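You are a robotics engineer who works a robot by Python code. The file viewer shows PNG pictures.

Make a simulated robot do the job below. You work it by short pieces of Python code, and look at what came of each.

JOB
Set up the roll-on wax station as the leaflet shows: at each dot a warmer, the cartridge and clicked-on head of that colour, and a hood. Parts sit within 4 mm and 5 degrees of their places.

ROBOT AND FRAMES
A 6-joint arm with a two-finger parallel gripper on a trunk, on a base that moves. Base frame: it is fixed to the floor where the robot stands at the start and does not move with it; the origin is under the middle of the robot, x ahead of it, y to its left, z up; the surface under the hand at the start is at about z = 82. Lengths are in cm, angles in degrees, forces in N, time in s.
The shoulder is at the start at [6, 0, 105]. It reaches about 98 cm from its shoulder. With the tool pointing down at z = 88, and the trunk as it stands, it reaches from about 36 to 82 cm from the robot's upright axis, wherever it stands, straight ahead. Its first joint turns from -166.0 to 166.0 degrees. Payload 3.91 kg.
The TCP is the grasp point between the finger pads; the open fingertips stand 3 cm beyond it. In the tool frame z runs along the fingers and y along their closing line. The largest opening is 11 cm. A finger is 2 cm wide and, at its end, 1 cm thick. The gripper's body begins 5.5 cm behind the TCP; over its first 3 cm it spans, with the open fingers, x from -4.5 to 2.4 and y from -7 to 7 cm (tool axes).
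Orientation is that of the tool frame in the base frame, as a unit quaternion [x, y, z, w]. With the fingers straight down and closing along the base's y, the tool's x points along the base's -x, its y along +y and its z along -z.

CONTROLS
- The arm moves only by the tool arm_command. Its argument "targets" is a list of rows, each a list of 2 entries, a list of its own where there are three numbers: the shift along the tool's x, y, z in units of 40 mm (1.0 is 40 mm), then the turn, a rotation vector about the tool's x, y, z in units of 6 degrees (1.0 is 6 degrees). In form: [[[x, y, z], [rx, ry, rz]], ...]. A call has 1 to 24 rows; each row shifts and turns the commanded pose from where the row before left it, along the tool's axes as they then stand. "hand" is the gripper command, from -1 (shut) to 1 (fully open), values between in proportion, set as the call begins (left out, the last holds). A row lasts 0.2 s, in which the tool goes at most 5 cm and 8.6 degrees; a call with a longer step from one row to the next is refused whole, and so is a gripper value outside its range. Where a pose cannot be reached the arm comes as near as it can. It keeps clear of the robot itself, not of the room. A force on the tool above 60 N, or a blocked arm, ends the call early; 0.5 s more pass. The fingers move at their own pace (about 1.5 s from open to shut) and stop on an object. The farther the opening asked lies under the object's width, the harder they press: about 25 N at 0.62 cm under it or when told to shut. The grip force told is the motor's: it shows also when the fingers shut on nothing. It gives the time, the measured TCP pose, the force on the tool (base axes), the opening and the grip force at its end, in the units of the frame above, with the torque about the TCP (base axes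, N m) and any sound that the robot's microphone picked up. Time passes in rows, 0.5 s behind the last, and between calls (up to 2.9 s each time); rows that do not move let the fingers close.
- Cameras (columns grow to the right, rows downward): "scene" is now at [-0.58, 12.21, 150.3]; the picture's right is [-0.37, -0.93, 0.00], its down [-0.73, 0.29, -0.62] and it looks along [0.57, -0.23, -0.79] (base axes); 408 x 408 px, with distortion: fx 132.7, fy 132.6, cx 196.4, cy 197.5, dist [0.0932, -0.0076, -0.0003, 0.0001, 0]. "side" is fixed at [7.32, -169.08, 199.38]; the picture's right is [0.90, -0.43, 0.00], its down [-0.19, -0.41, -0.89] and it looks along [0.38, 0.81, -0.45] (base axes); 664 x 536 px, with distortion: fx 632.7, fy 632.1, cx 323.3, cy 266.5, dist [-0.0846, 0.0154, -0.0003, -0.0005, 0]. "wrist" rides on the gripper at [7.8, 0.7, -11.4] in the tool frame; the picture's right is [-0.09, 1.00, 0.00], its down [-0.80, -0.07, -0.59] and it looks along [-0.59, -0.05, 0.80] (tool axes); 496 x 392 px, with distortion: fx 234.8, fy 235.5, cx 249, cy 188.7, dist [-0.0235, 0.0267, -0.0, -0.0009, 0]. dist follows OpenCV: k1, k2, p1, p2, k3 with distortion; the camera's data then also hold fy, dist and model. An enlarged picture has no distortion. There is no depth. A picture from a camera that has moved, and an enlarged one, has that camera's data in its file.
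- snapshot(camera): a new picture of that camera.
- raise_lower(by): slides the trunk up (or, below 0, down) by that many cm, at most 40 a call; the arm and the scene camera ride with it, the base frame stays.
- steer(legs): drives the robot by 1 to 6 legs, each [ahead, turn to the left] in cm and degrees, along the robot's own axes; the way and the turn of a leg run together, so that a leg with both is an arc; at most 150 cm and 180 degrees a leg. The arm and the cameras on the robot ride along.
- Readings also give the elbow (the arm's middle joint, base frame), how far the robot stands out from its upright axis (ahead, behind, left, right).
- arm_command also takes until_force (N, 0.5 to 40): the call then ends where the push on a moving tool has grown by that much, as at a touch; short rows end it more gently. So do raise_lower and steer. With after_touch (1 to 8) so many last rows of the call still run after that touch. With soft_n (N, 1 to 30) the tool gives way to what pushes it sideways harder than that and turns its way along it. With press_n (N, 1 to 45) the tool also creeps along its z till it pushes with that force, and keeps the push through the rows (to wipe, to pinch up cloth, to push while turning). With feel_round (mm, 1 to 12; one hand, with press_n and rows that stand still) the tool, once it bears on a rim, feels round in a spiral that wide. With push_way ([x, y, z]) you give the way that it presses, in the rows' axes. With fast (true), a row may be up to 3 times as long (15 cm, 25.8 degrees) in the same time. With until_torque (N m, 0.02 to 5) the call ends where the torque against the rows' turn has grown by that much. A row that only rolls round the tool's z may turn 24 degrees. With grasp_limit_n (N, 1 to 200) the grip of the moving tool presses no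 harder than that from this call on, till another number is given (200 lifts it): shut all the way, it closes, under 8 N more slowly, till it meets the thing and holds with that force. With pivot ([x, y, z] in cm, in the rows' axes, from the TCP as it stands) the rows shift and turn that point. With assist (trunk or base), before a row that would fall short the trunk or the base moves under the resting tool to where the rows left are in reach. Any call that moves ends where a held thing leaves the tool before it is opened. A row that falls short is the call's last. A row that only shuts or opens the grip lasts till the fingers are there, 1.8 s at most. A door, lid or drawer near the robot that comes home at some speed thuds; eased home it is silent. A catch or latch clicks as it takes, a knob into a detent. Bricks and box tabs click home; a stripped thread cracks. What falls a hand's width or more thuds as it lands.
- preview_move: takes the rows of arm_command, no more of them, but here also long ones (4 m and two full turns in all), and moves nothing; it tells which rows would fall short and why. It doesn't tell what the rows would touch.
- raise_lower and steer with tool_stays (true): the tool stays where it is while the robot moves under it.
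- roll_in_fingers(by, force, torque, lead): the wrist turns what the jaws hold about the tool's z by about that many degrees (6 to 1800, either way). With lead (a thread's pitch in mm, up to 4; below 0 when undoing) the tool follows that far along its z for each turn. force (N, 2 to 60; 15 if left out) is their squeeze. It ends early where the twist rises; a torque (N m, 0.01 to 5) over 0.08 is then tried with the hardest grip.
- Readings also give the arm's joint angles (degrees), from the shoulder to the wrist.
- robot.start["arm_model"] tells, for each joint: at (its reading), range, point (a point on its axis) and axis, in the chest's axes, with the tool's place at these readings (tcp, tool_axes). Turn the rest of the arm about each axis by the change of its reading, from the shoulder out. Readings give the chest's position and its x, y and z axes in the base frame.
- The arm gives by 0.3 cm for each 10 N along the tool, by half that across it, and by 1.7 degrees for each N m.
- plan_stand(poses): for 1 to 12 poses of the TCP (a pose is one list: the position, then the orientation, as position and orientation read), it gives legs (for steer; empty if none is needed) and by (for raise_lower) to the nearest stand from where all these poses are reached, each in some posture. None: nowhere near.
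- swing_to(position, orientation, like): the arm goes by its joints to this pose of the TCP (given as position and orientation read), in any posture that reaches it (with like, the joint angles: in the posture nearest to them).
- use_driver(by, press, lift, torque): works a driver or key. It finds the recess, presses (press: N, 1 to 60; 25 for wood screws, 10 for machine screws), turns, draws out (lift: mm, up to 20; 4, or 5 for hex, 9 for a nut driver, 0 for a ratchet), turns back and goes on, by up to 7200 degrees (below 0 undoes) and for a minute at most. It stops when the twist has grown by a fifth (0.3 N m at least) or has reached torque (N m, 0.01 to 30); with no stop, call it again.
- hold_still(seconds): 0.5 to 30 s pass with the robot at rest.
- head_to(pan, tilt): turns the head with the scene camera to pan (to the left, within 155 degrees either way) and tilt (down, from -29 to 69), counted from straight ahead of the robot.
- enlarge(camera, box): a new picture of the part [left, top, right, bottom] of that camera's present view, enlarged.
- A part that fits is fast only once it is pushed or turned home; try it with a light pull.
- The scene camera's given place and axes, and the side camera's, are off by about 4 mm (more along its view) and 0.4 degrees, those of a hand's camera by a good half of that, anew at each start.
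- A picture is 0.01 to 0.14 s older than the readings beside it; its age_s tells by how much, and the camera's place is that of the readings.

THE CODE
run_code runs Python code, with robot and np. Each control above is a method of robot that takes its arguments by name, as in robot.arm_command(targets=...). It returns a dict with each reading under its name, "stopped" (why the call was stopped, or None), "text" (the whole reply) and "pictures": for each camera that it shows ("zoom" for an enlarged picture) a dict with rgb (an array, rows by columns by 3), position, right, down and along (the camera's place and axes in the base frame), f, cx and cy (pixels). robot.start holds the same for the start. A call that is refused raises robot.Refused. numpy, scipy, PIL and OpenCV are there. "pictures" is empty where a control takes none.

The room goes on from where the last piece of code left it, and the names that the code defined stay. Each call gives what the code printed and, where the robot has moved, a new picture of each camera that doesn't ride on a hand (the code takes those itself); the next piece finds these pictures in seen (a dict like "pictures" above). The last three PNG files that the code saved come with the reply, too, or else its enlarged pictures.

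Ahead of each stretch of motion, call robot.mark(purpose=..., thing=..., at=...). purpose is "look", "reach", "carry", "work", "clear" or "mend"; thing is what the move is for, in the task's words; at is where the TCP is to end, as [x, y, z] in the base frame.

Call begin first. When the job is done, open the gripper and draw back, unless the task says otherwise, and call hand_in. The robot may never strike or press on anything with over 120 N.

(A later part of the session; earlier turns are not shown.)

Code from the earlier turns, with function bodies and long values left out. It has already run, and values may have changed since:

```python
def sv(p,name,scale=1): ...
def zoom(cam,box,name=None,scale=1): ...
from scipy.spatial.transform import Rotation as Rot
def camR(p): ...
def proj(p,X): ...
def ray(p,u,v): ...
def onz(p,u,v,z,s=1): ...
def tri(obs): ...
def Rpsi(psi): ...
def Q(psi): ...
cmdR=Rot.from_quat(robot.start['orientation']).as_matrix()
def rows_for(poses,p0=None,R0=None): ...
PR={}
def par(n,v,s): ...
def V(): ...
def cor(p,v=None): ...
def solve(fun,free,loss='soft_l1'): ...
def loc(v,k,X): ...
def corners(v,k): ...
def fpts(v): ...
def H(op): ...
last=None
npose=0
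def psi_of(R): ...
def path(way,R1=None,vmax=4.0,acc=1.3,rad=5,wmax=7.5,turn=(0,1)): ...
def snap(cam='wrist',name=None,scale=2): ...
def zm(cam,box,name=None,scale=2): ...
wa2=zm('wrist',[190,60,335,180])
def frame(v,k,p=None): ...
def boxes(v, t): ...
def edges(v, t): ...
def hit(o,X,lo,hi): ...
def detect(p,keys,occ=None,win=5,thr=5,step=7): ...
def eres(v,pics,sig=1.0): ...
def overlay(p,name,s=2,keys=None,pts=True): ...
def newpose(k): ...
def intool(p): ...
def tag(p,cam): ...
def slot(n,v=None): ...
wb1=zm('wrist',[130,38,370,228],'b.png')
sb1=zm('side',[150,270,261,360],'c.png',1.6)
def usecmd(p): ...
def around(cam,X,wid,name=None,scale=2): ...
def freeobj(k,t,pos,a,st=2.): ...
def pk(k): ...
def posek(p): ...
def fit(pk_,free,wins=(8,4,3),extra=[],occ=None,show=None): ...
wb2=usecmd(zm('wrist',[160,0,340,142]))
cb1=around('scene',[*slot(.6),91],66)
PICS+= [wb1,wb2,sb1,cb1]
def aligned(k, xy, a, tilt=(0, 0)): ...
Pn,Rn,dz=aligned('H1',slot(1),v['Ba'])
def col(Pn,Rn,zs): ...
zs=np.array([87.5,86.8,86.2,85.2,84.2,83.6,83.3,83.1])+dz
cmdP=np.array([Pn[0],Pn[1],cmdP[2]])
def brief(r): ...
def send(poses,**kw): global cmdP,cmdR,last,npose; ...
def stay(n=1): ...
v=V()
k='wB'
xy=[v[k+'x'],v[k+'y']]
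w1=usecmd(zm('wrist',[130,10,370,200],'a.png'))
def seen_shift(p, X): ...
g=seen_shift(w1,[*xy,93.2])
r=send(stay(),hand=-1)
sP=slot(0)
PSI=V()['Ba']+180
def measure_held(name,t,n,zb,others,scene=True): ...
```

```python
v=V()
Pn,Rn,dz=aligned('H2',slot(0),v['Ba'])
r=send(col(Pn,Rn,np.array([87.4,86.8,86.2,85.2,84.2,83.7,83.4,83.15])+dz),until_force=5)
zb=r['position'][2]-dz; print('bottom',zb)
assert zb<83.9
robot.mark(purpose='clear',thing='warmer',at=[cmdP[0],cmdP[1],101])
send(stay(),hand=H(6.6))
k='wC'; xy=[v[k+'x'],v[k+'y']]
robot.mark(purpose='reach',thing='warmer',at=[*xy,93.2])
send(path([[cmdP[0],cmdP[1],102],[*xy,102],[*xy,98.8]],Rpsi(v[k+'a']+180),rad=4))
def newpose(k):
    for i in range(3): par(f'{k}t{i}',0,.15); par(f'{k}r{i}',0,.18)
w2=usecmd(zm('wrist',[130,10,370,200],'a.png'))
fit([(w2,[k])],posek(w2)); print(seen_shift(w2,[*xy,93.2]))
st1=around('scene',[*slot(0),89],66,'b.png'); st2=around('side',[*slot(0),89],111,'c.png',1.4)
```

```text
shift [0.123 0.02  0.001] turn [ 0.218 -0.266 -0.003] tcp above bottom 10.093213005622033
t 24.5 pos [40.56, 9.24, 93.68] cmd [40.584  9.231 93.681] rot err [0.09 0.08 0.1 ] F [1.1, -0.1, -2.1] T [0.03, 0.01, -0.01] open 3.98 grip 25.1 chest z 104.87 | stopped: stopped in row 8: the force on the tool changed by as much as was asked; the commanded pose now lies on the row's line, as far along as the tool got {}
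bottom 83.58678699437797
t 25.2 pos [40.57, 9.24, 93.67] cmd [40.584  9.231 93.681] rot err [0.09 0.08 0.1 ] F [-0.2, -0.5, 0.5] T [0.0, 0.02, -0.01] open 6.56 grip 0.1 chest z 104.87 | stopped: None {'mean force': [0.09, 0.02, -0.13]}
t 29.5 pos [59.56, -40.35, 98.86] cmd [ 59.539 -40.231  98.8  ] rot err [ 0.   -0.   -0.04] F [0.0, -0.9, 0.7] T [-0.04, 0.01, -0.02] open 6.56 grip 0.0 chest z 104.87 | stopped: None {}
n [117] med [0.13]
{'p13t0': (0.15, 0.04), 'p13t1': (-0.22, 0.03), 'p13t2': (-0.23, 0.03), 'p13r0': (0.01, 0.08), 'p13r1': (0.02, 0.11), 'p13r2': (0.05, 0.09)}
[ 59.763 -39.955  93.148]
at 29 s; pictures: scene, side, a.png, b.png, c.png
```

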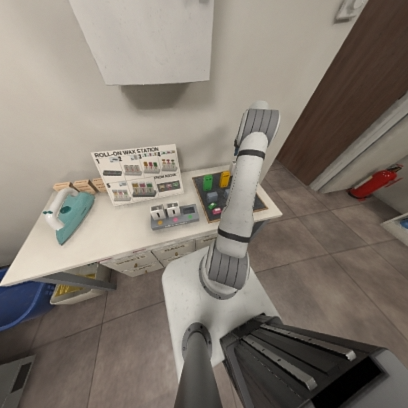

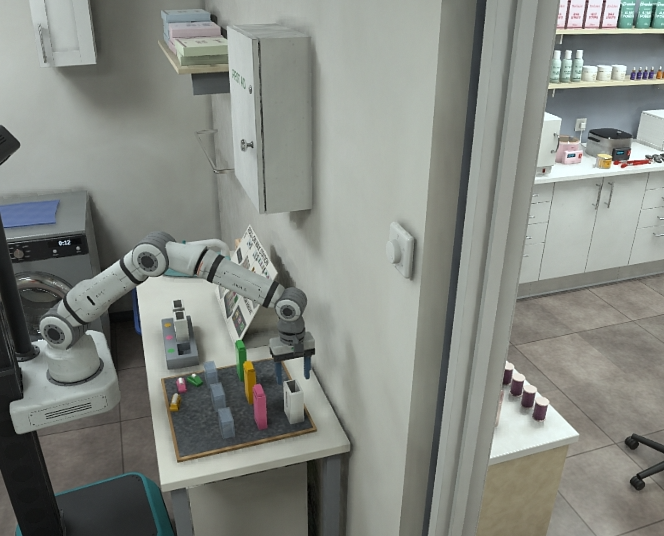

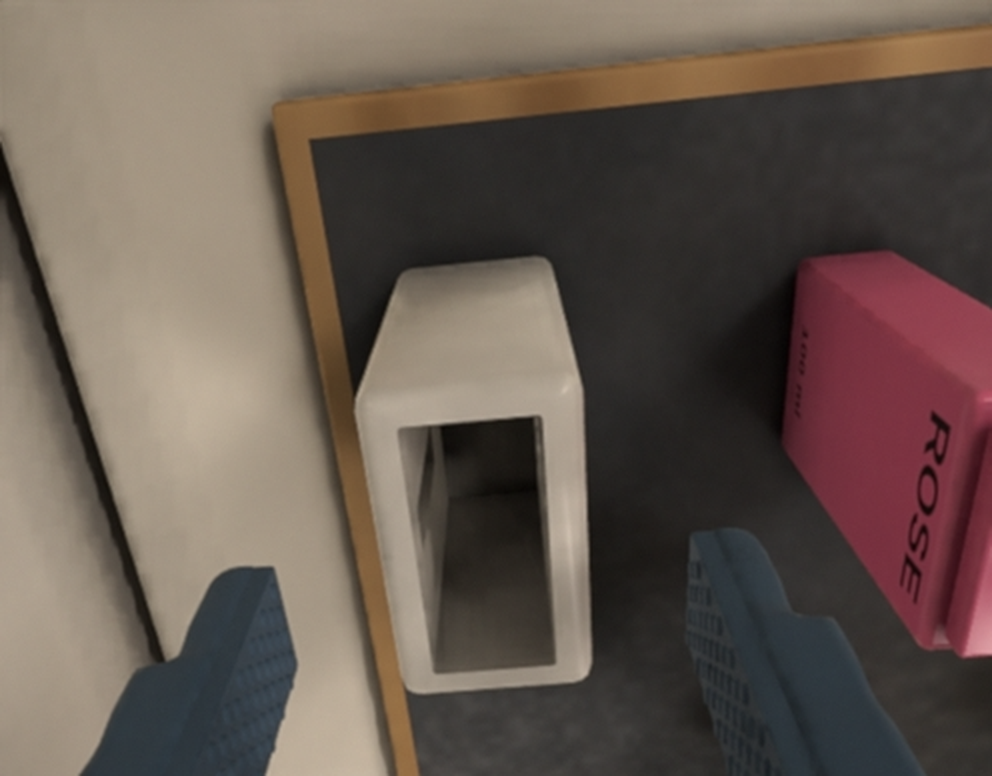

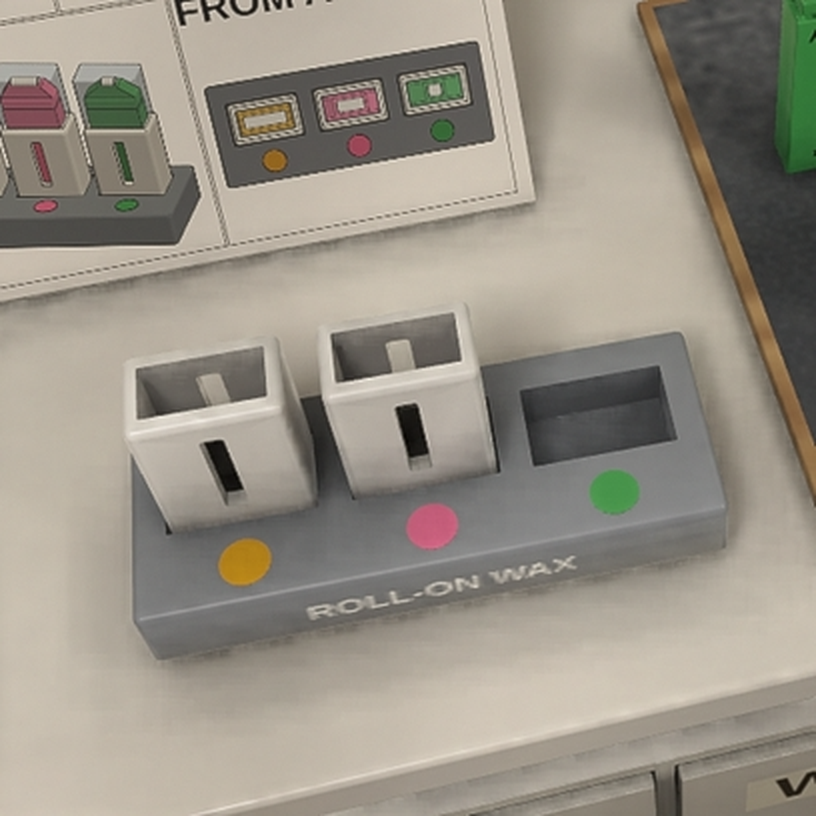

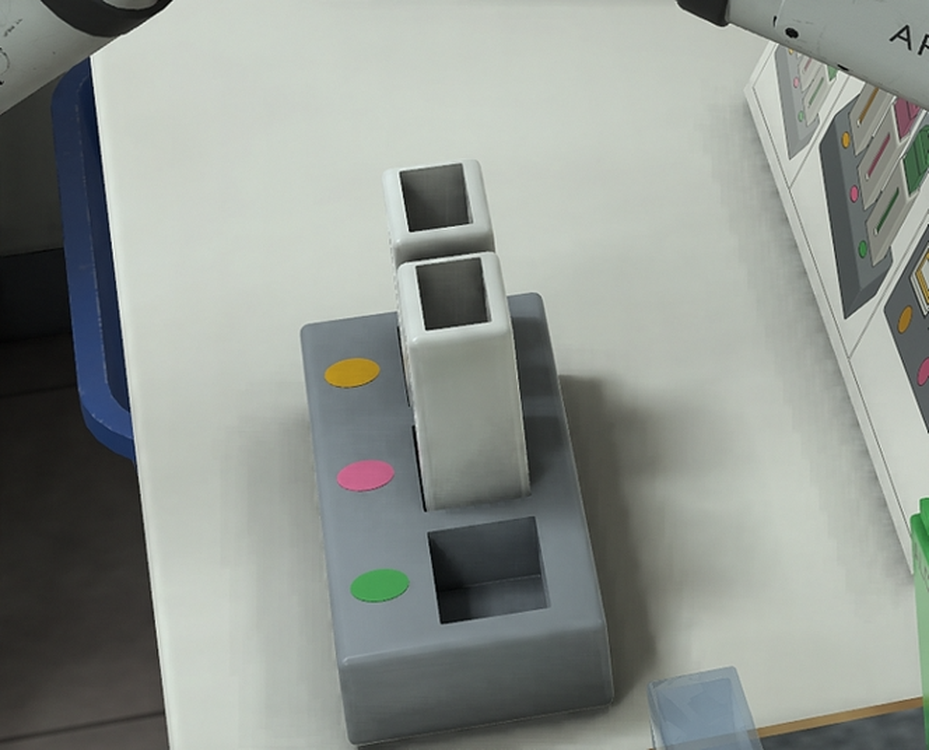

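```python
g=seen_shift(w2,[*xy,93.2]); g[2]=93.2
send(path([g],vmax=2.2,acc=1.0))
r=send(stay(),hand=-1)
assert 3.8<r['opening']<4.1
sG=slot(-1)
ps=path([[cmdP[0],cmdP[1],107.5],[*sG,107.5],[*sG,98]],Rpsi(PSI),rad=7,turn=(.1,.9))
pv=robot.preview_move(targets=rows_for(ps))['text']; print(len(ps),pv); assert 'every row' in pv
robot.mark(purpose='carry',thing='warmer',at=[*sG,93.6])
send(ps)
freeobj('WY','w',[*slot(1),83.6],PSI-180,.3);freeobj('WP','w',[*slot(0),83.6],PSI-180,.3)
fit([(st1,['B','WY','WP']),(st2,['B','WY','WP'])],pk('WY')+pk('WP'),wins=(4,3))
def measure_held(name,t,n,zb,others,free=[],scene=True,box=[130,38,370,228]):
    xy=slot(n); freeobj(name,t,[cmdP[0],cmdP[1],zb],psi_of(cmdR)-180)
    a=usecmd(zm('wrist',box)); b=around('side',[*xy,zb+1],111); K=[name]+others; L=[(a,K),(b,K)]
    c=around('scene',[*xy,zb+1],66)
    if scene: L.append((c,K))
    fit(L,pk(name)+posek(a)+sum([pk(o) for o in free],[]),wins=(7,4,3))
    c['keys']=K
    overlay(a,'a.png');overlay(b,'b.png',1.2);overlay(c,'c.png',1.6); return a,b,c
m3=measure_held('H3','w',-1,88.0,['B','WY','WP'],scene=False); print(slot(-1),slot(0),slot(1))
```

```text
t 30.7 pos [59.95, -40.04, 93.24] cmd [ 59.763 -39.955  93.2  ] rot err [ 0.   -0.   -0.04] F [-0.1, -1.0, -0.3] T [-0.02, 0.02, -0.01] open 6.56 grip 0.1 chest z 104.87 | stopped: None {}
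t 32.6 pos [59.79, -39.95, 93.15] cmd [ 59.763 -39.955  93.2  ] rot err [ 0.09  0.08 -0.04] F [0.4, 0.6, -1.5] T [0.01, -0.01, 0.0] open 3.98 grip 24.7 chest z 104.87 | stopped: None {'mean force': [-0.11, 0.07, 0.03]}
20 every row is in reach
t 37.2 pos [39.4, 1.32, 98.08] cmd [39.182  1.305 98.   ] rot err [ 0.07 -0.09  0.1 ] F [0.6, -0.2, -1.1] T [0.0, 0.03, -0.03] open 3.98 grip 24.8 chest z 104.87 | stopped: None {}
n [178, 213] med [0.13, 0.21]
{'WYx': (41.74, 0.05), 'WYy': (17.01, 0.03), 'WYz': (83.64, 0.02), 'WYa': (81.0, 0.3), 'WYu': (-0.08, 0.17), 'WYv': (-0.02, 0.25), 'WPx': (40.53, 0.02), 'WPy': (9.25, 0.03), 'WPz': (83.65, 0.01), 'WPa': (81.12, 0.19), 'WPu': (0.05, 0.16), 'WPv': (-0.01, 0.13)}
n [123, 168] med [0.13, 0.3]
{'H3x': (39.28, 0.01), 'H3y': (1.1, 0.02), 'H3z': (88.2, 0.02), 'H3a': (80.88, 0.17), 'H3u': (-0.1, 0.12), 'H3v': (-0.04, 0.09), 'p16t0': (-0.04, 0.03), 'p16t1': (0.02, 0.04), 'p16t2': (-0.14, 0.04), 'p16r0': (0.04, 0.11), 'p16r1': (0.09, 0.1), 'p16r2': (-0.22, 0.11)}
[39.182  1.305] [40.461  9.211] [41.739 17.118]
at 37 s; pictures: scene, side, a.png, b.png, c.png
```

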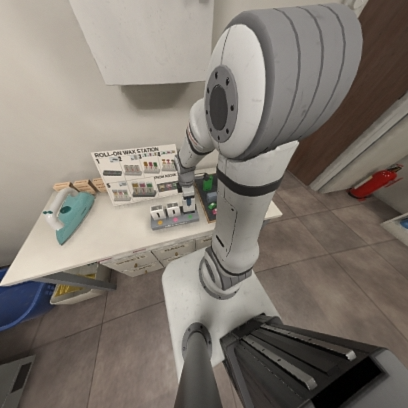

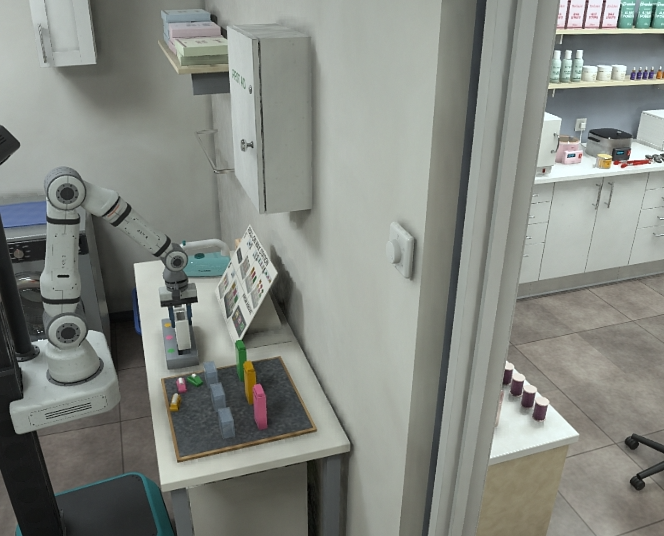

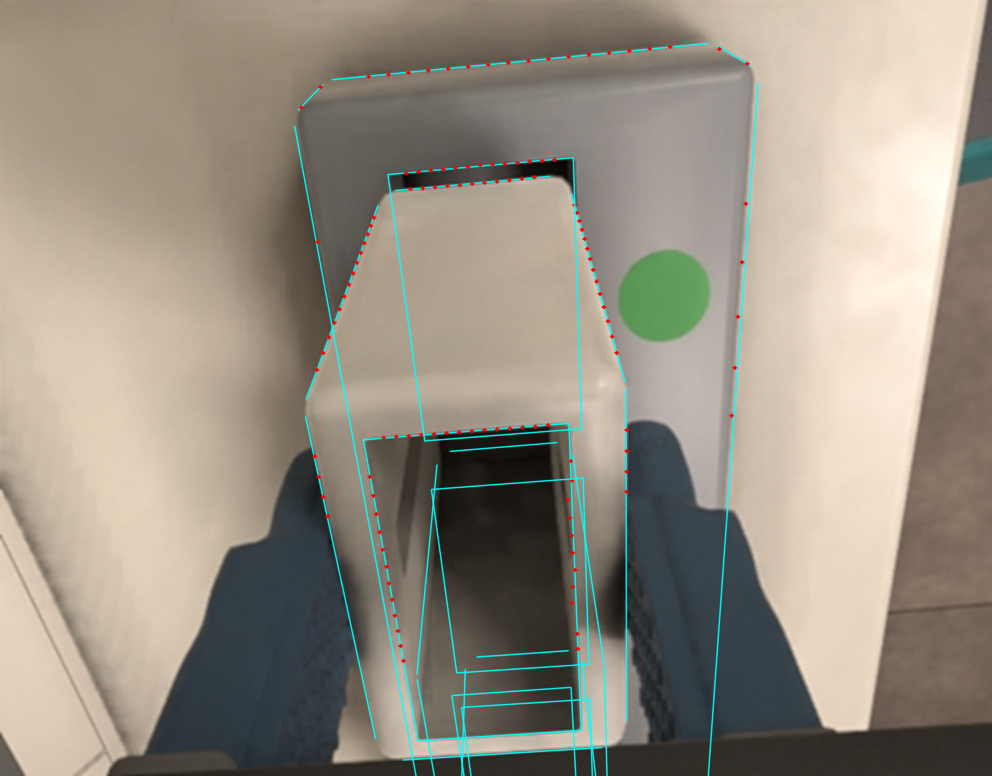

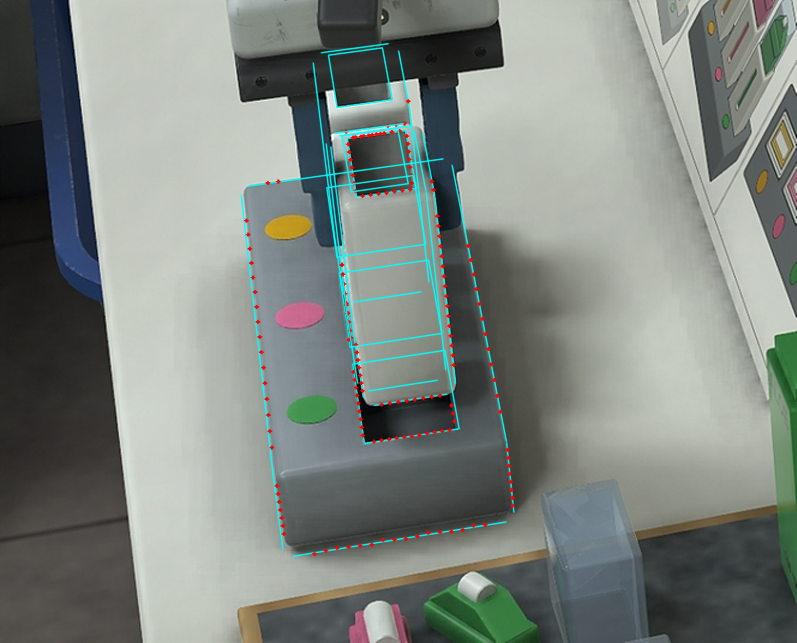

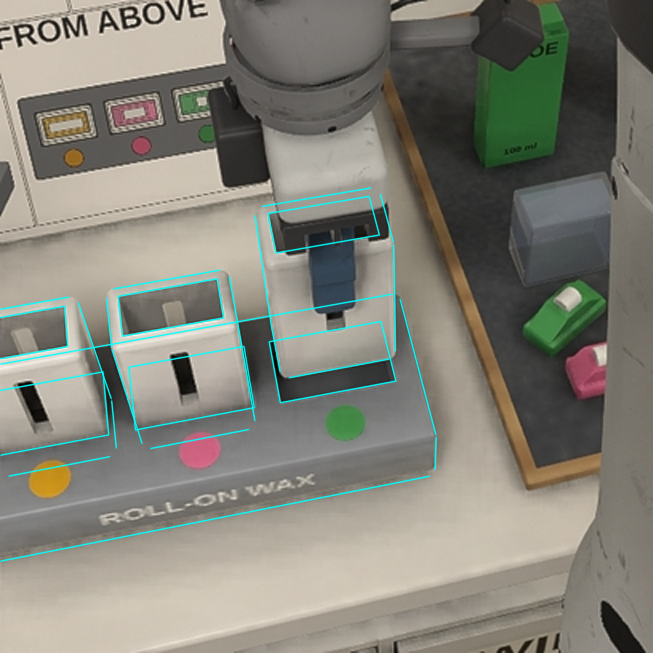

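```python
v=V()
# depth of a warmer's floor, from the first wrist picture
o,d=ray(cor(wa2),420/2,439/2); R_,T_=frame(v,'wA'); o=R_.T@(o-T_); d=R_.T@d; print('floor',o+d*(v['wi']/2-o[0])/d[0])
Pn,Rn,dz=aligned('H3',slot(-1),v['Ba'])
r=send(col(Pn,Rn,np.array([87.5,86.8,86.2,85.2,84.2,83.7,83.4,83.15])+dz),until_force=5)
zb=r['position'][2]-dz; print('bottom',zb)
assert zb<83.9
robot.mark(purpose='clear',thing='warmer',at=[cmdP[0],cmdP[1],101])
send(stay(),hand=H(5.4))
k='cY'; xy=[v[k+'x']+.1,v[k+'y']+.15]
robot.mark(purpose='reach',thing='yellow cartridge',at=[*xy,95.6])
send(path([[cmdP[0],cmdP[1],102.5],[*xy,102.5],[*xy,100]],Rpsi(v[k+'a']+180),rad=4))
w3=usecmd(zm('wrist',[130,10,370,200]))
fit([(w3,[k,'cP','cG'])],posek(w3)); print(seen_shift(w3,[v[k+'x'],v[k+'y'],94])); overlay(w3,'a.png')
st1=around('scene',[*slot(0),89],66,'b.png'); st2=around('side',[*slot(0),89],111)
sf=around('side',[*xy,98],111,'c.png',1.6)
print(((proj(cor(sf),[np.array(last['position'])+cmdR@np.array([1,y,3]) for y in (-2.7,2.7)])+.5)*1.6-.5))
```

```text
floor [2.573 0.004 1.428]
shift [-0.094  0.186  0.   ] turn [ 0.096  0.04  -0.067] tcp above bottom 9.800330018074277
t 40.0 pos [39.22, 1.39, 93.54] cmd [39.089  1.49  93.541] rot err [-0.18 -0.11  0.17] F [-0.4, -0.3, -0.9] T [-0.03, 0.0, 0.03] open 3.98 grip 24.6 chest z 104.86 | stopped: stopped in row 8: the force on the tool changed by as much as was asked; the commanded pose now lies on the row's line, as far along as the tool got {}
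bottom 83.73966998192573
t 40.8 pos [39.23, 1.4, 93.53] cmd [39.089  1.49  93.541] rot err [-0.18 -0.11  0.17] F [-0.1, -0.1, -0.1] T [-0.01, -0.03, 0.03] open 5.38 grip 0.1 chest z 104.87 | stopped: None {'mean force': [0.2, 0.11, -0.52]}
t 44.0 pos [51.4, -27.7, 100.0] cmd [ 51.444 -27.59  100.   ] rot err [-0.14  0.33  0.08] F [0.2, 0.0, 0.3] T [0.03, 0.01, -0.03] open 5.38 grip 0.0 chest z 104.87 | stopped: None {}
n [112] med [0.17]
{'p19t0': (0.18, 0.02), 'p19t1': (-0.09, 0.04), 'p19t2': (-0.03, 0.05), 'p19r0': (0.18, 0.12), 'p19r1': (0.19, 0.05), 'p19r2': (-0.04, 0.07)}
[ 51.607 -27.648  94.05 ]
[[625.166 496.74 ]
 [444.983 531.362]]
at 44 s; pictures: scene, side, a.png, b.png, c.png
```

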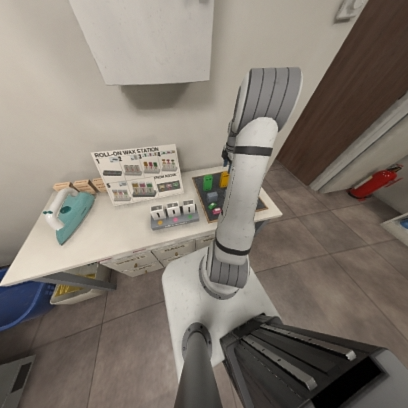

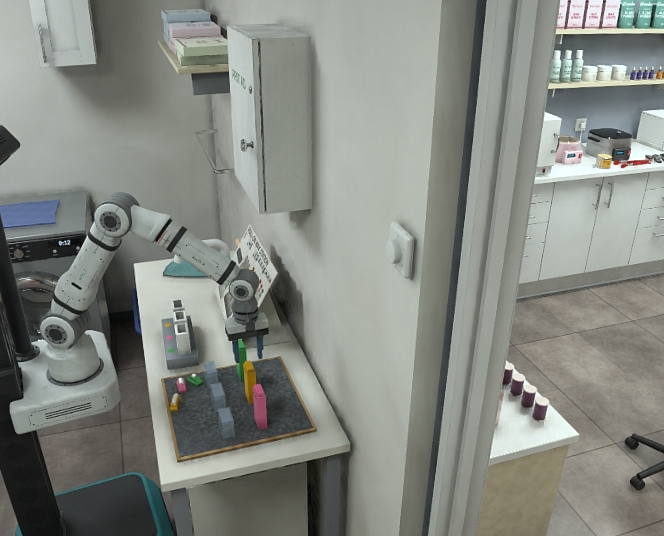

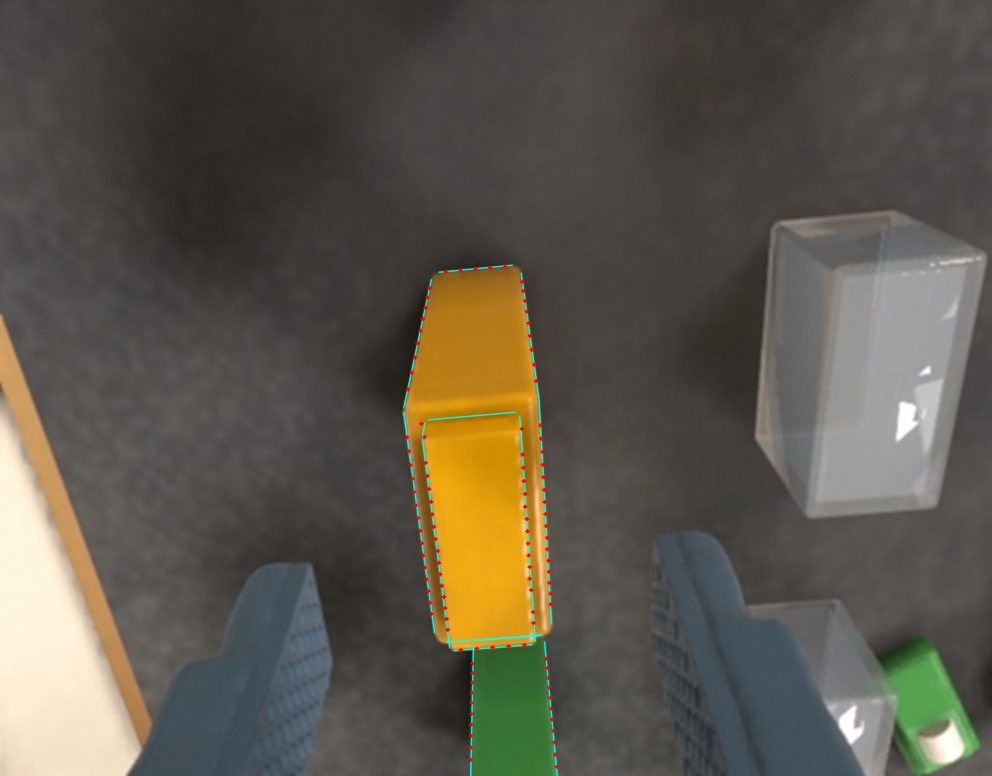

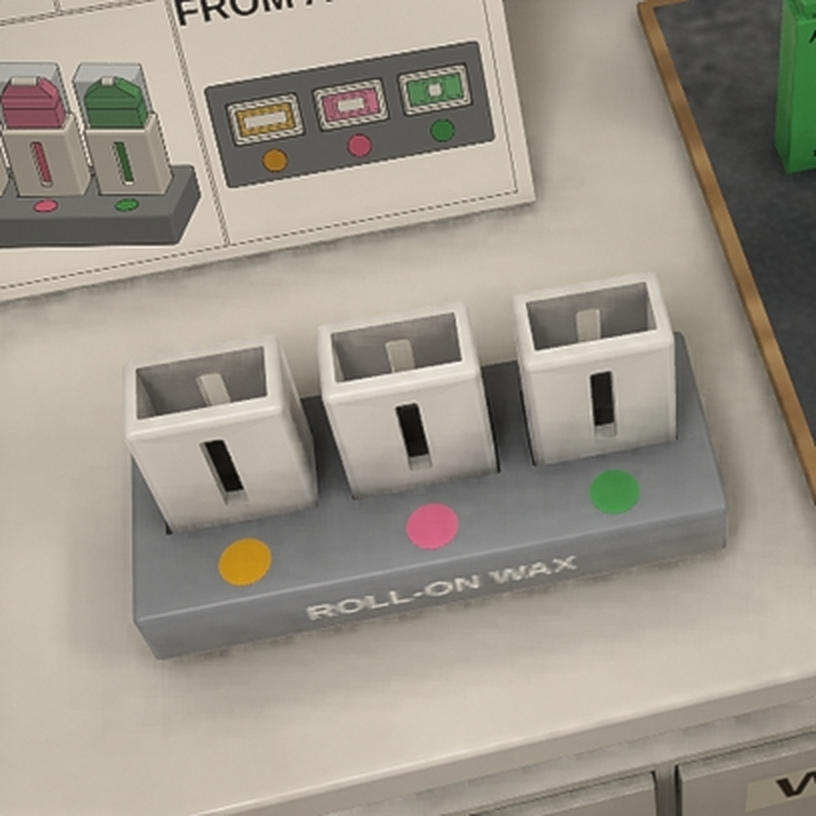

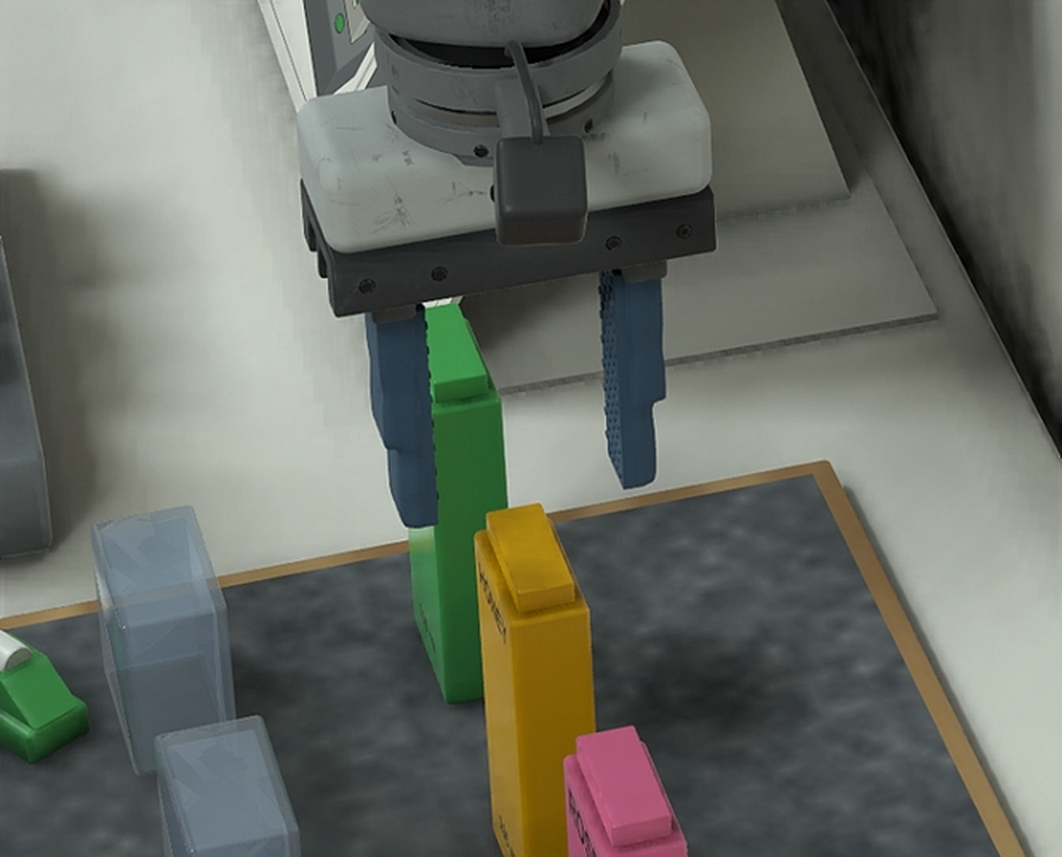

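```python
freeobj('WG','w',[*slot(-1),83.64],PSI-180,.3)
ST=['B','WY','WP','WG']
fit([(st1,ST),(st2,ST)],pk('WY')+pk('WP')+pk('WG'),wins=(4,3))
def top(k,h):
    R,T=frame(V(),k); return T+R@np.array([0,0,h])
def fetch_cart(k,w,W,name,via=[]):
    v=V(); g=seen_shift(w,[v[k+'x'],v[k+'y'],94.38]); print('grip at',g); g[2]=95.55; g[0]-=.05
    send(path([g],vmax=2.0,acc=1.0))
    r=send(stay(),hand=-1)
    assert 2.2<r['opening']<2.5
    t=top(W,10.5)
    ps=path([[cmdP[0],cmdP[1],109.5],*via,[t[0],t[1],109.5],[t[0],t[1],107.7]],Rpsi(PSI),rad=5,turn=(.1,.9))
    pv=robot.preview_move(targets=rows_for(ps))['text']; assert 'every row' in pv,pv
    robot.mark(purpose='carry',thing=name,at=[t[0],t[1],97.4])
    send(ps)
fetch_cart('cY',w3,'WY','yellow cartridge')
m4=measure_held('H4','c',1,95.38,ST,free=['WY','WP']); print(top('WY',10.5))
```

```text
n [189, 221] med [0.15, 0.14]
{'WYx': (41.76, 0.05), 'WYy': (17.0, 0.03), 'WYz': (83.65, 0.02), 'WYa': (80.81, 0.29), 'WYu': (-0.09, 0.18), 'WYv': (-0.12, 0.26), 'WPx': (40.5, 0.05), 'WPy': (9.24, 0.03), 'WPz': (83.66, 0.01), 'WPa': (80.95, 0.29), 'WPu': (0.06, 0.16), 'WPv': (0.14, 0.26), 'WGx': (39.11, 0.02), 'WGy': (1.24, 0.03), 'WGz': (83.65, 0.01), 'WGa': (80.83, 0.14), 'WGu': (-0.06, 0.15), 'WGv': (-0.09, 0.12)}
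grip at [ 51.606 -27.649  94.43 ]
t 45.6 pos [51.48, -27.79, 95.55] cmd [ 51.556 -27.649  95.55 ] rot err [-0.14  0.33  0.08] F [-0.5, -0.4, -0.1] T [0.03, 0.01, -0.01] open 5.38 grip 0.0 chest z 104.87 | stopped: None {}
t 46.6 pos [51.52, -27.8, 95.58] cmd [ 51.556 -27.649  95.55 ] rot err [-0.14  0.33  0.08] F [0.6, -0.3, -0.5] T [-0.01, 0.03, -0.02] open 2.36 grip 25.7 chest z 104.87 | stopped: None {'mean force': [0.07, 0.02, 0.08]}
t 50.7 pos [41.6, 17.02, 107.64] cmd [ 41.74   17.015 107.7  ] rot err [-0.16  0.01 -0.22] F [0.1, 0.3, -1.2] T [-0.02, 0.01, 0.01] open 2.36 grip 24.8 chest z 104.87 | stopped: None {}
n [136, 195, 171] med [0.21, 0.26, 0.19]
{'H4x': (41.67, 0.01), 'H4y': (17.01, 0.02), 'H4z': (95.36, 0.02), 'H4a': (80.31, 0.2), 'H4u': (-0.2, 0.14), 'H4v': (0.39, 0.09), 'p22t0': (0.15, 0.03), 'p22t1': (-0.11, 0.05), 'p22t2': (-0.09, 0.04), 'p22r0': (0.13, 0.1), 'p22r1': (-0.1, 0.09), 'p22r2': (0.01, 0.1), 'WYx': (41.75, 0.04), 'WYy': (17.02, 0.03), 'WYz': (83.67, 0.02), 'WYa': (80.78, 0.24), 'WYu': (0.02, 0.19), 'WYv': (-0.16, 0.22), 'WPx': (40.48, 0.05), 'WPy': (9.24, 0.03), 'WPz': (83.67, 0.01), 'WPa': (81.01, 0.24), 'WPu': (0.1, 0.16), 'WPv': (0.15, 0.25)}
[41.725 17.019 94.167]
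at 51 s; pictures: scene, side, a.png, b.png, c.png
```

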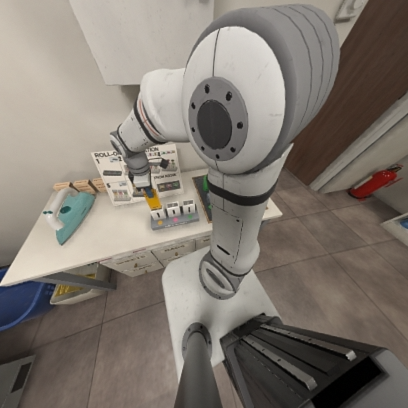

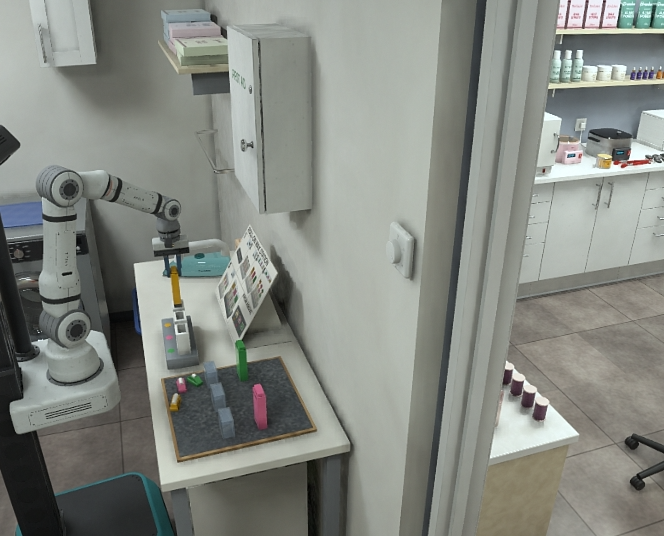

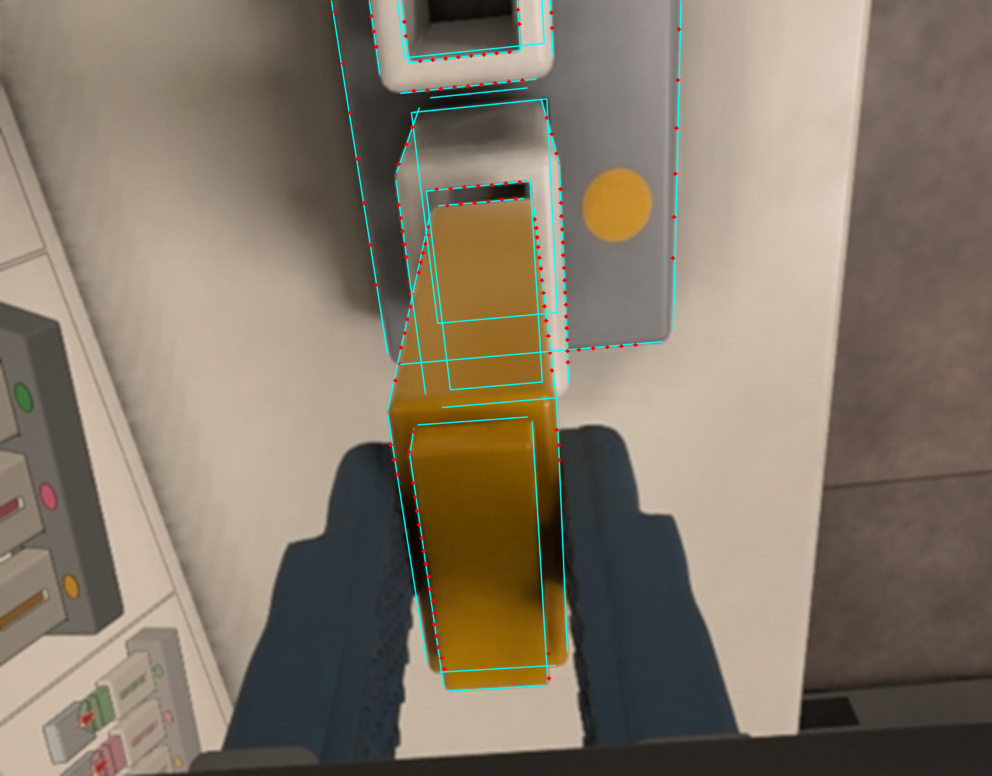

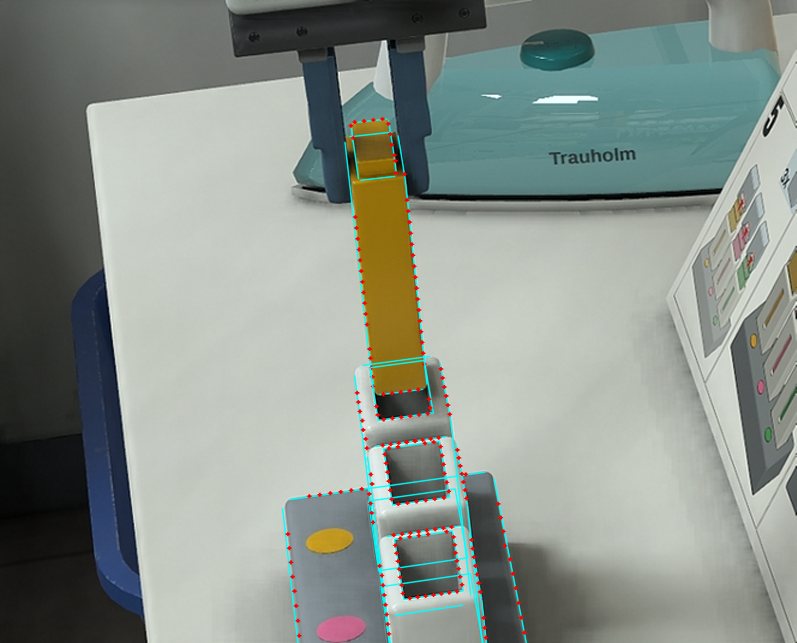

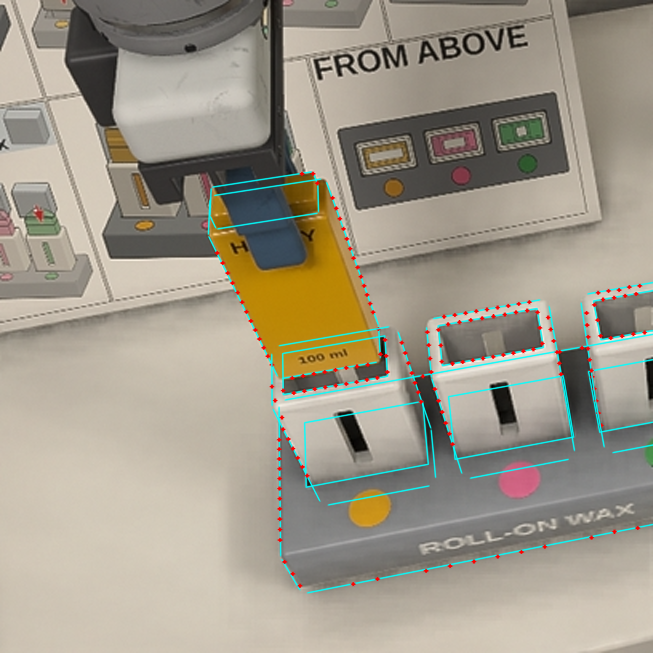

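```python
def insert_cart(Hk,W):
    global Pn,Rn,dz
    v=V(); Pn,Rn,dz=aligned(Hk,top(W,10.5)[:2],(v[W+'a']+v['Ba'])/2)
    r=send(col(Pn,Rn,np.array([94.9,94.4,93.9,93,91,89,87,85.8,85.3,85.0,84.7])+dz),until_force=5)
    zb=r['position'][2]-dz; print('bottom',zb); return zb
zb=insert_cart('H4','WY')
sb=around('side',[*slot(1),95],111,'a.png',1.5); cb=around('scene',[*slot(1),95],66,'b.png')
```

```text
shift [-0.025 -0.036  0.   ] turn [ 0.197 -0.393  0.491] tcp above bottom 12.340984359439304
t 55.7 pos [41.7, 16.85, 97.3] cmd [41.714 16.979 97.299] rot err [-0.05  0.22 -0.23] F [-0.3, -0.1, -1.9] T [0.0, -0.01, 0.02] open 2.36 grip 24.7 chest z 104.87 | stopped: stopped in row 11: the force on the tool changed by as much as was asked; the commanded pose now lies on the row's line, as far along as the tool got {}
bottom 84.9590156405607
at 56 s; pictures: scene, side, a.png, b.png
```

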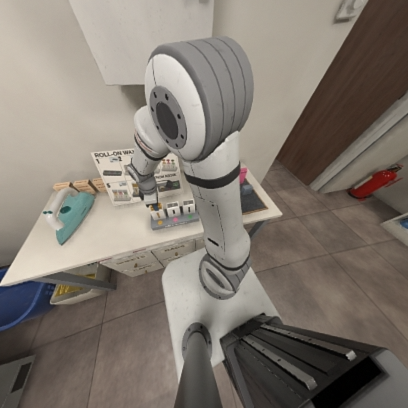

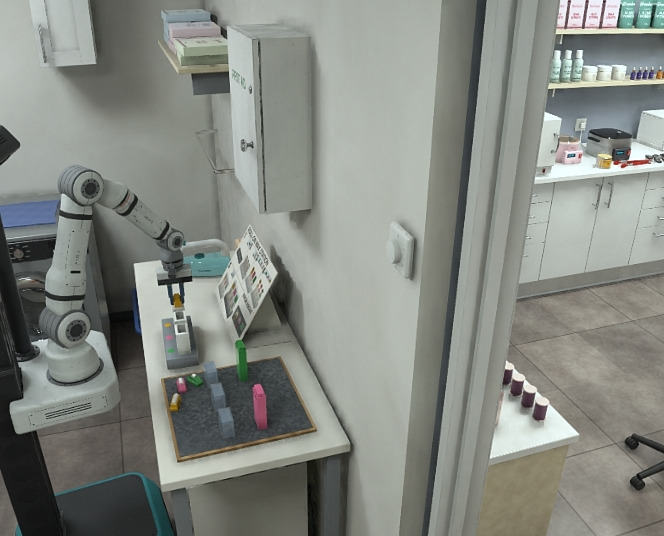

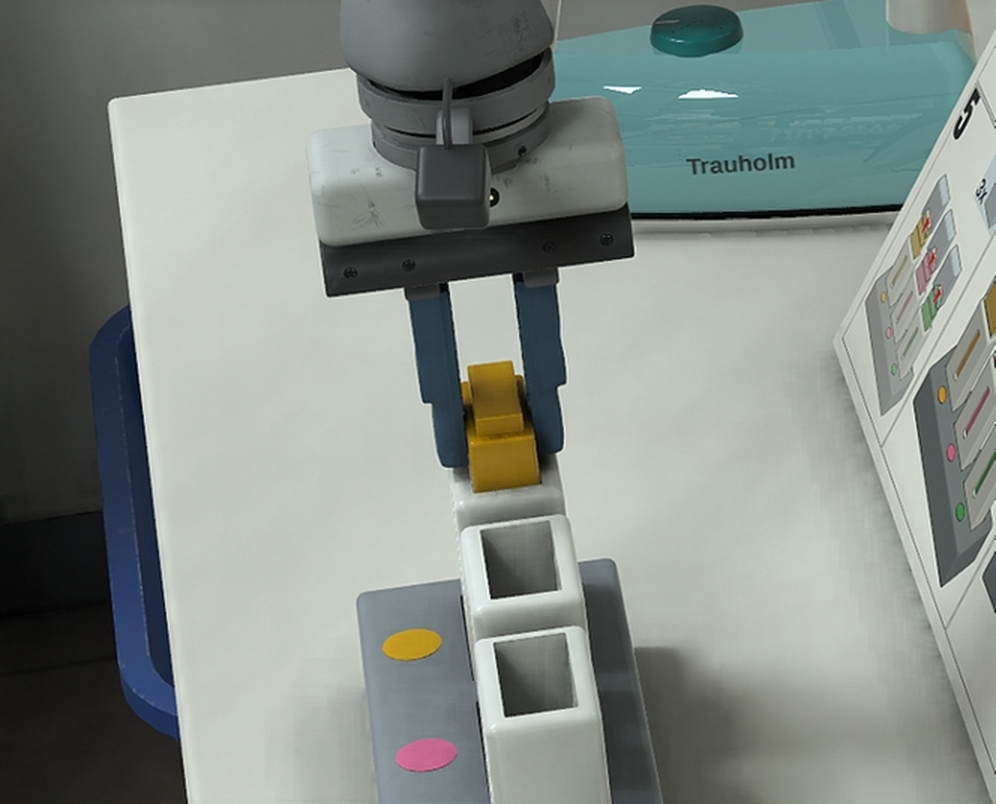

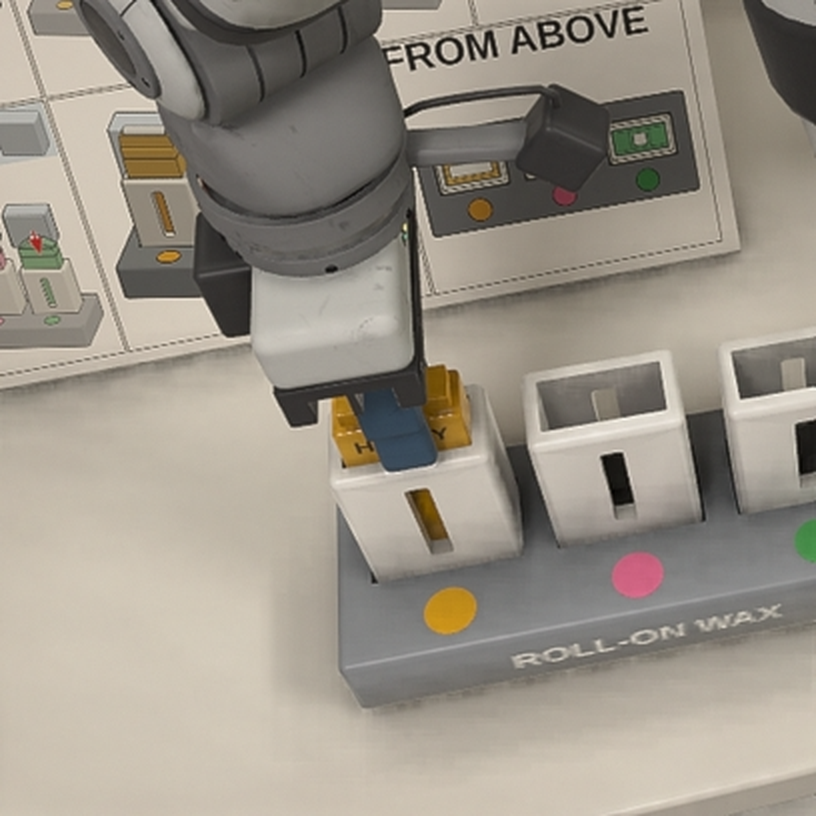

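```python
def to_cart(k,name,prev):
    v=V()
    robot.mark(purpose='clear',thing=prev,at=[cmdP[0],cmdP[1],103])
    send(stay(),hand=H(5.0))
    xy=[v[k+'x']+.15,v[k+'y']+.15]
    robot.mark(purpose='reach',thing=name,at=[*xy,95.6])
    send(path([[cmdP[0],cmdP[1],103.5],[*xy,103.5],[*xy,100]],Rpsi(v[k+'a']+180),rad=3))
to_cart('cP','pink cartridge','yellow cartridge')
w4=usecmd(zm('wrist',[130,10,370,200])); v=V()
fit([(w4,['cP','h3'])],posek(w4)); print(seen_shift(w4,[v['cPx'],v['cPy'],94.38])); overlay(w4,'a.png')
st1=around('scene',[*slot(0),91],66); st2=around('side',[*slot(0),91],111)
freeobj('CY','c',[*top('WY',1.3)[:2],84.96],PSI-180,.4); ST.append('CY')
fit([(st1,ST),(st2,ST)],pk('WY')+pk('CY'),wins=(6,3)); overlay(st1,'b.png')
```

```text
t 56.5 pos [41.72, 16.86, 97.27] cmd [41.714 16.979 97.299] rot err [-0.05  0.22 -0.23] F [0.2, 0.1, -0.1] T [0.02, 0.01, 0.04] open 5.06 grip 0.1 chest z 104.87 | stopped: None {'mean force': [0.11, 0.25, -0.41]}
t 60.9 pos [50.1, -39.06, 100.04] cmd [ 50.239 -39.016 100.   ] rot err [-0.4   0.1  -0.18] F [-0.9, 0.7, -0.3] T [0.01, 0.0, 0.0] open 5.06 grip 0.1 chest z 104.87 | stopped: None {}
n [105] med [0.23]
{'p25t0': (-0.09, 0.03), 'p25t1': (-0.13, 0.04), 'p25t2': (-0.38, 0.05), 'p25r0': (0.11, 0.11), 'p25r1': (0.67, 0.09), 'p25r2': (0.4, 0.07)}
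[ 50.312 -38.84   94.171]
n [188, 194] med [0.19, 0.27]
{'WYx': (41.77, 0.05), 'WYy': (17.05, 0.04), 'WYz': (83.12, 0.25), 'WYa': (81.05, 0.49), 'WYu': (0.02, 0.27), 'WYv': (0.0, 0.29), 'CYx': (41.71, 0.07), 'CYy': (17.1, 0.07), 'CYz': (85.04, 0.02), 'CYa': (81.06, 0.41), 'CYu': (-0.01, 0.37), 'CYv': (-0.07, 0.36)}
at 61 s; pictures: scene, side, a.png, b.png
```

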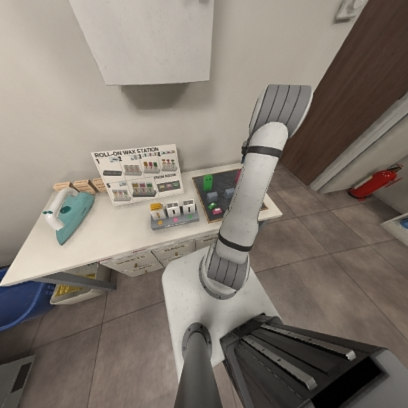

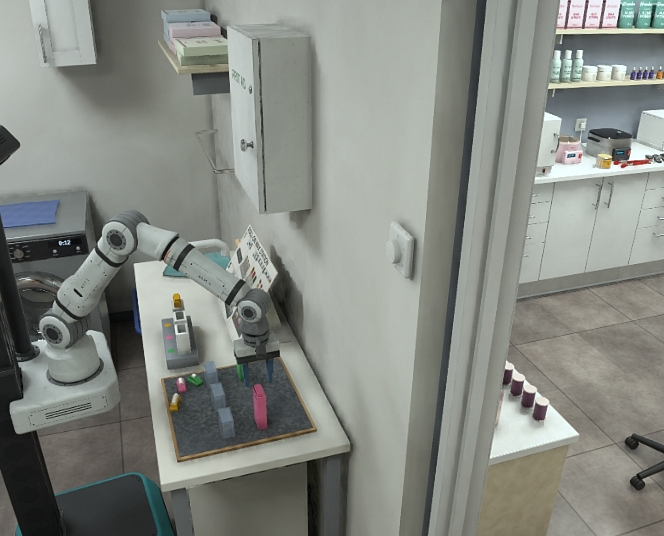

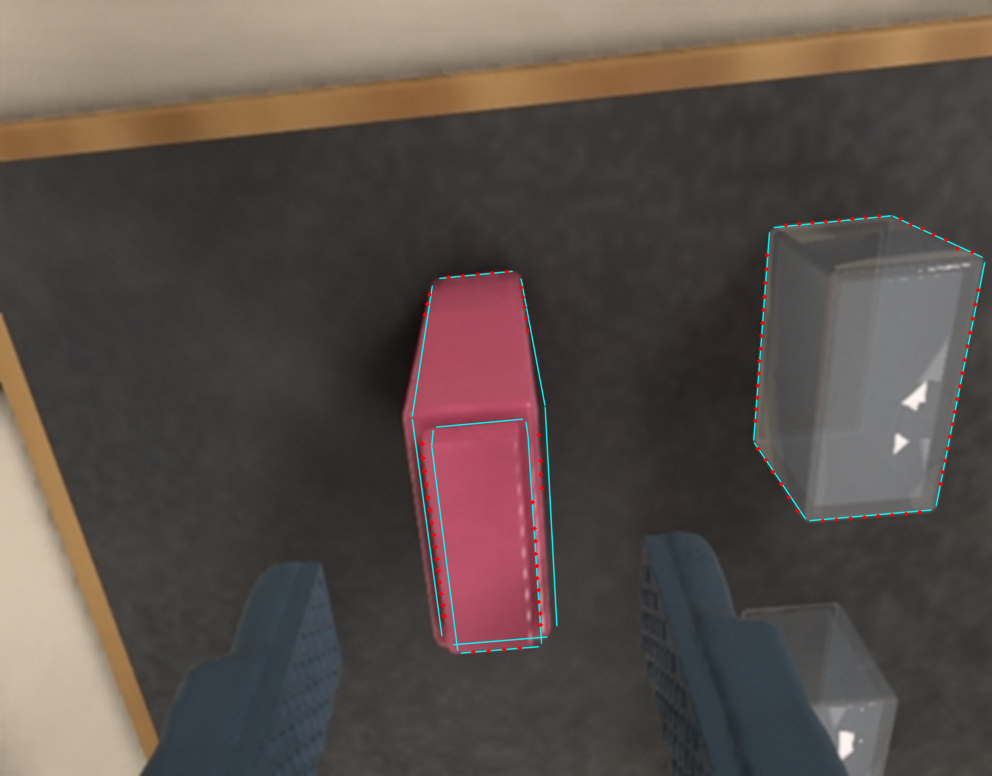

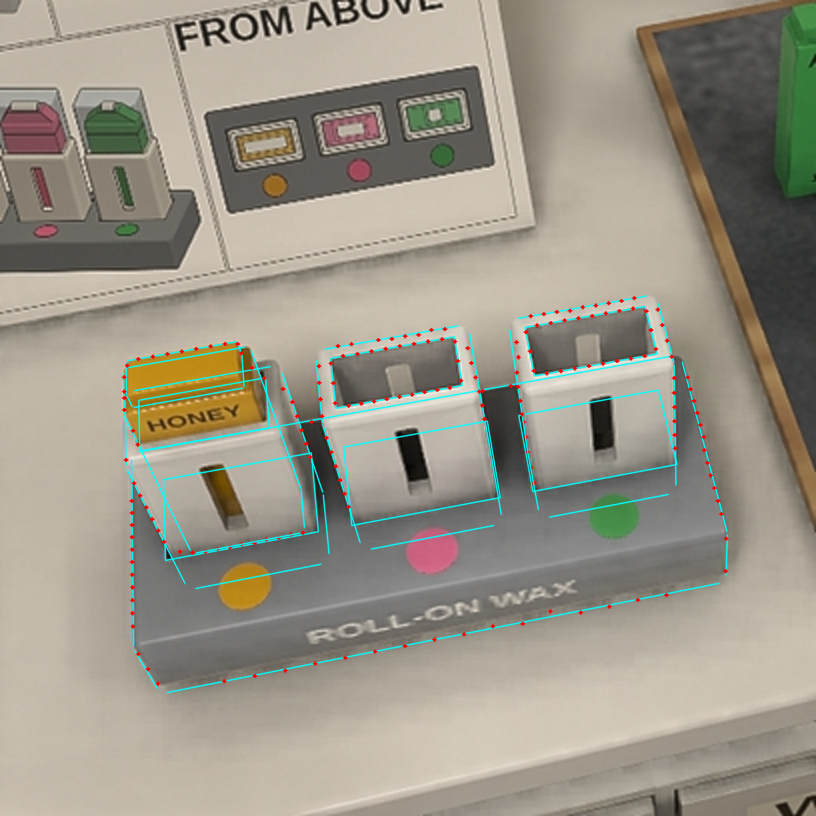

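```python
for W in ('WY','WP','WG'): par(W+'z',83.66,.02)
def fit_pose(p,keys,occ=None):
    best=None
    for t0 in (-.2,0,.2):
      for t1 in (-.15,.1):
        newpose(p['pose']); PR[p['pose']+'t0'][0]=t0; PR[p['pose']+'t1'][0]=t1
        for win in (5,3,3):
            detect(p,keys,occ=occ,win=win); solve(lambda v:eres(v,[p],.7),posek(p),'cauchy')
        sc=np.exp(-eres(V(),[p],.7)**2).sum()
        if best is None or sc>best[0]: best=(sc,{k:PR[k][0] for k in posek(p)})
    for k,x in best[1].items(): PR[k][0]=x
    print('score',round(best[0],1),'of',detect(p,keys,occ=occ,win=3),{k:round(x,2) for k,x in best[1].items()})
fit_pose(w4,['cP','h3']); print(seen_shift(w4,[v['cPx'],v['cPy'],94.38])); overlay(w4,'a.png')
```

```text
score 128.4 of 147 {'p25t0': 0.25, 'p25t1': -0.13, 'p25t2': -0.26, 'p25r0': 0.18, 'p25r1': 0.18, 'p25r2': 0.08}
[ 50.458 -38.921  94.274]
at 61 s; pictures: a.png
```

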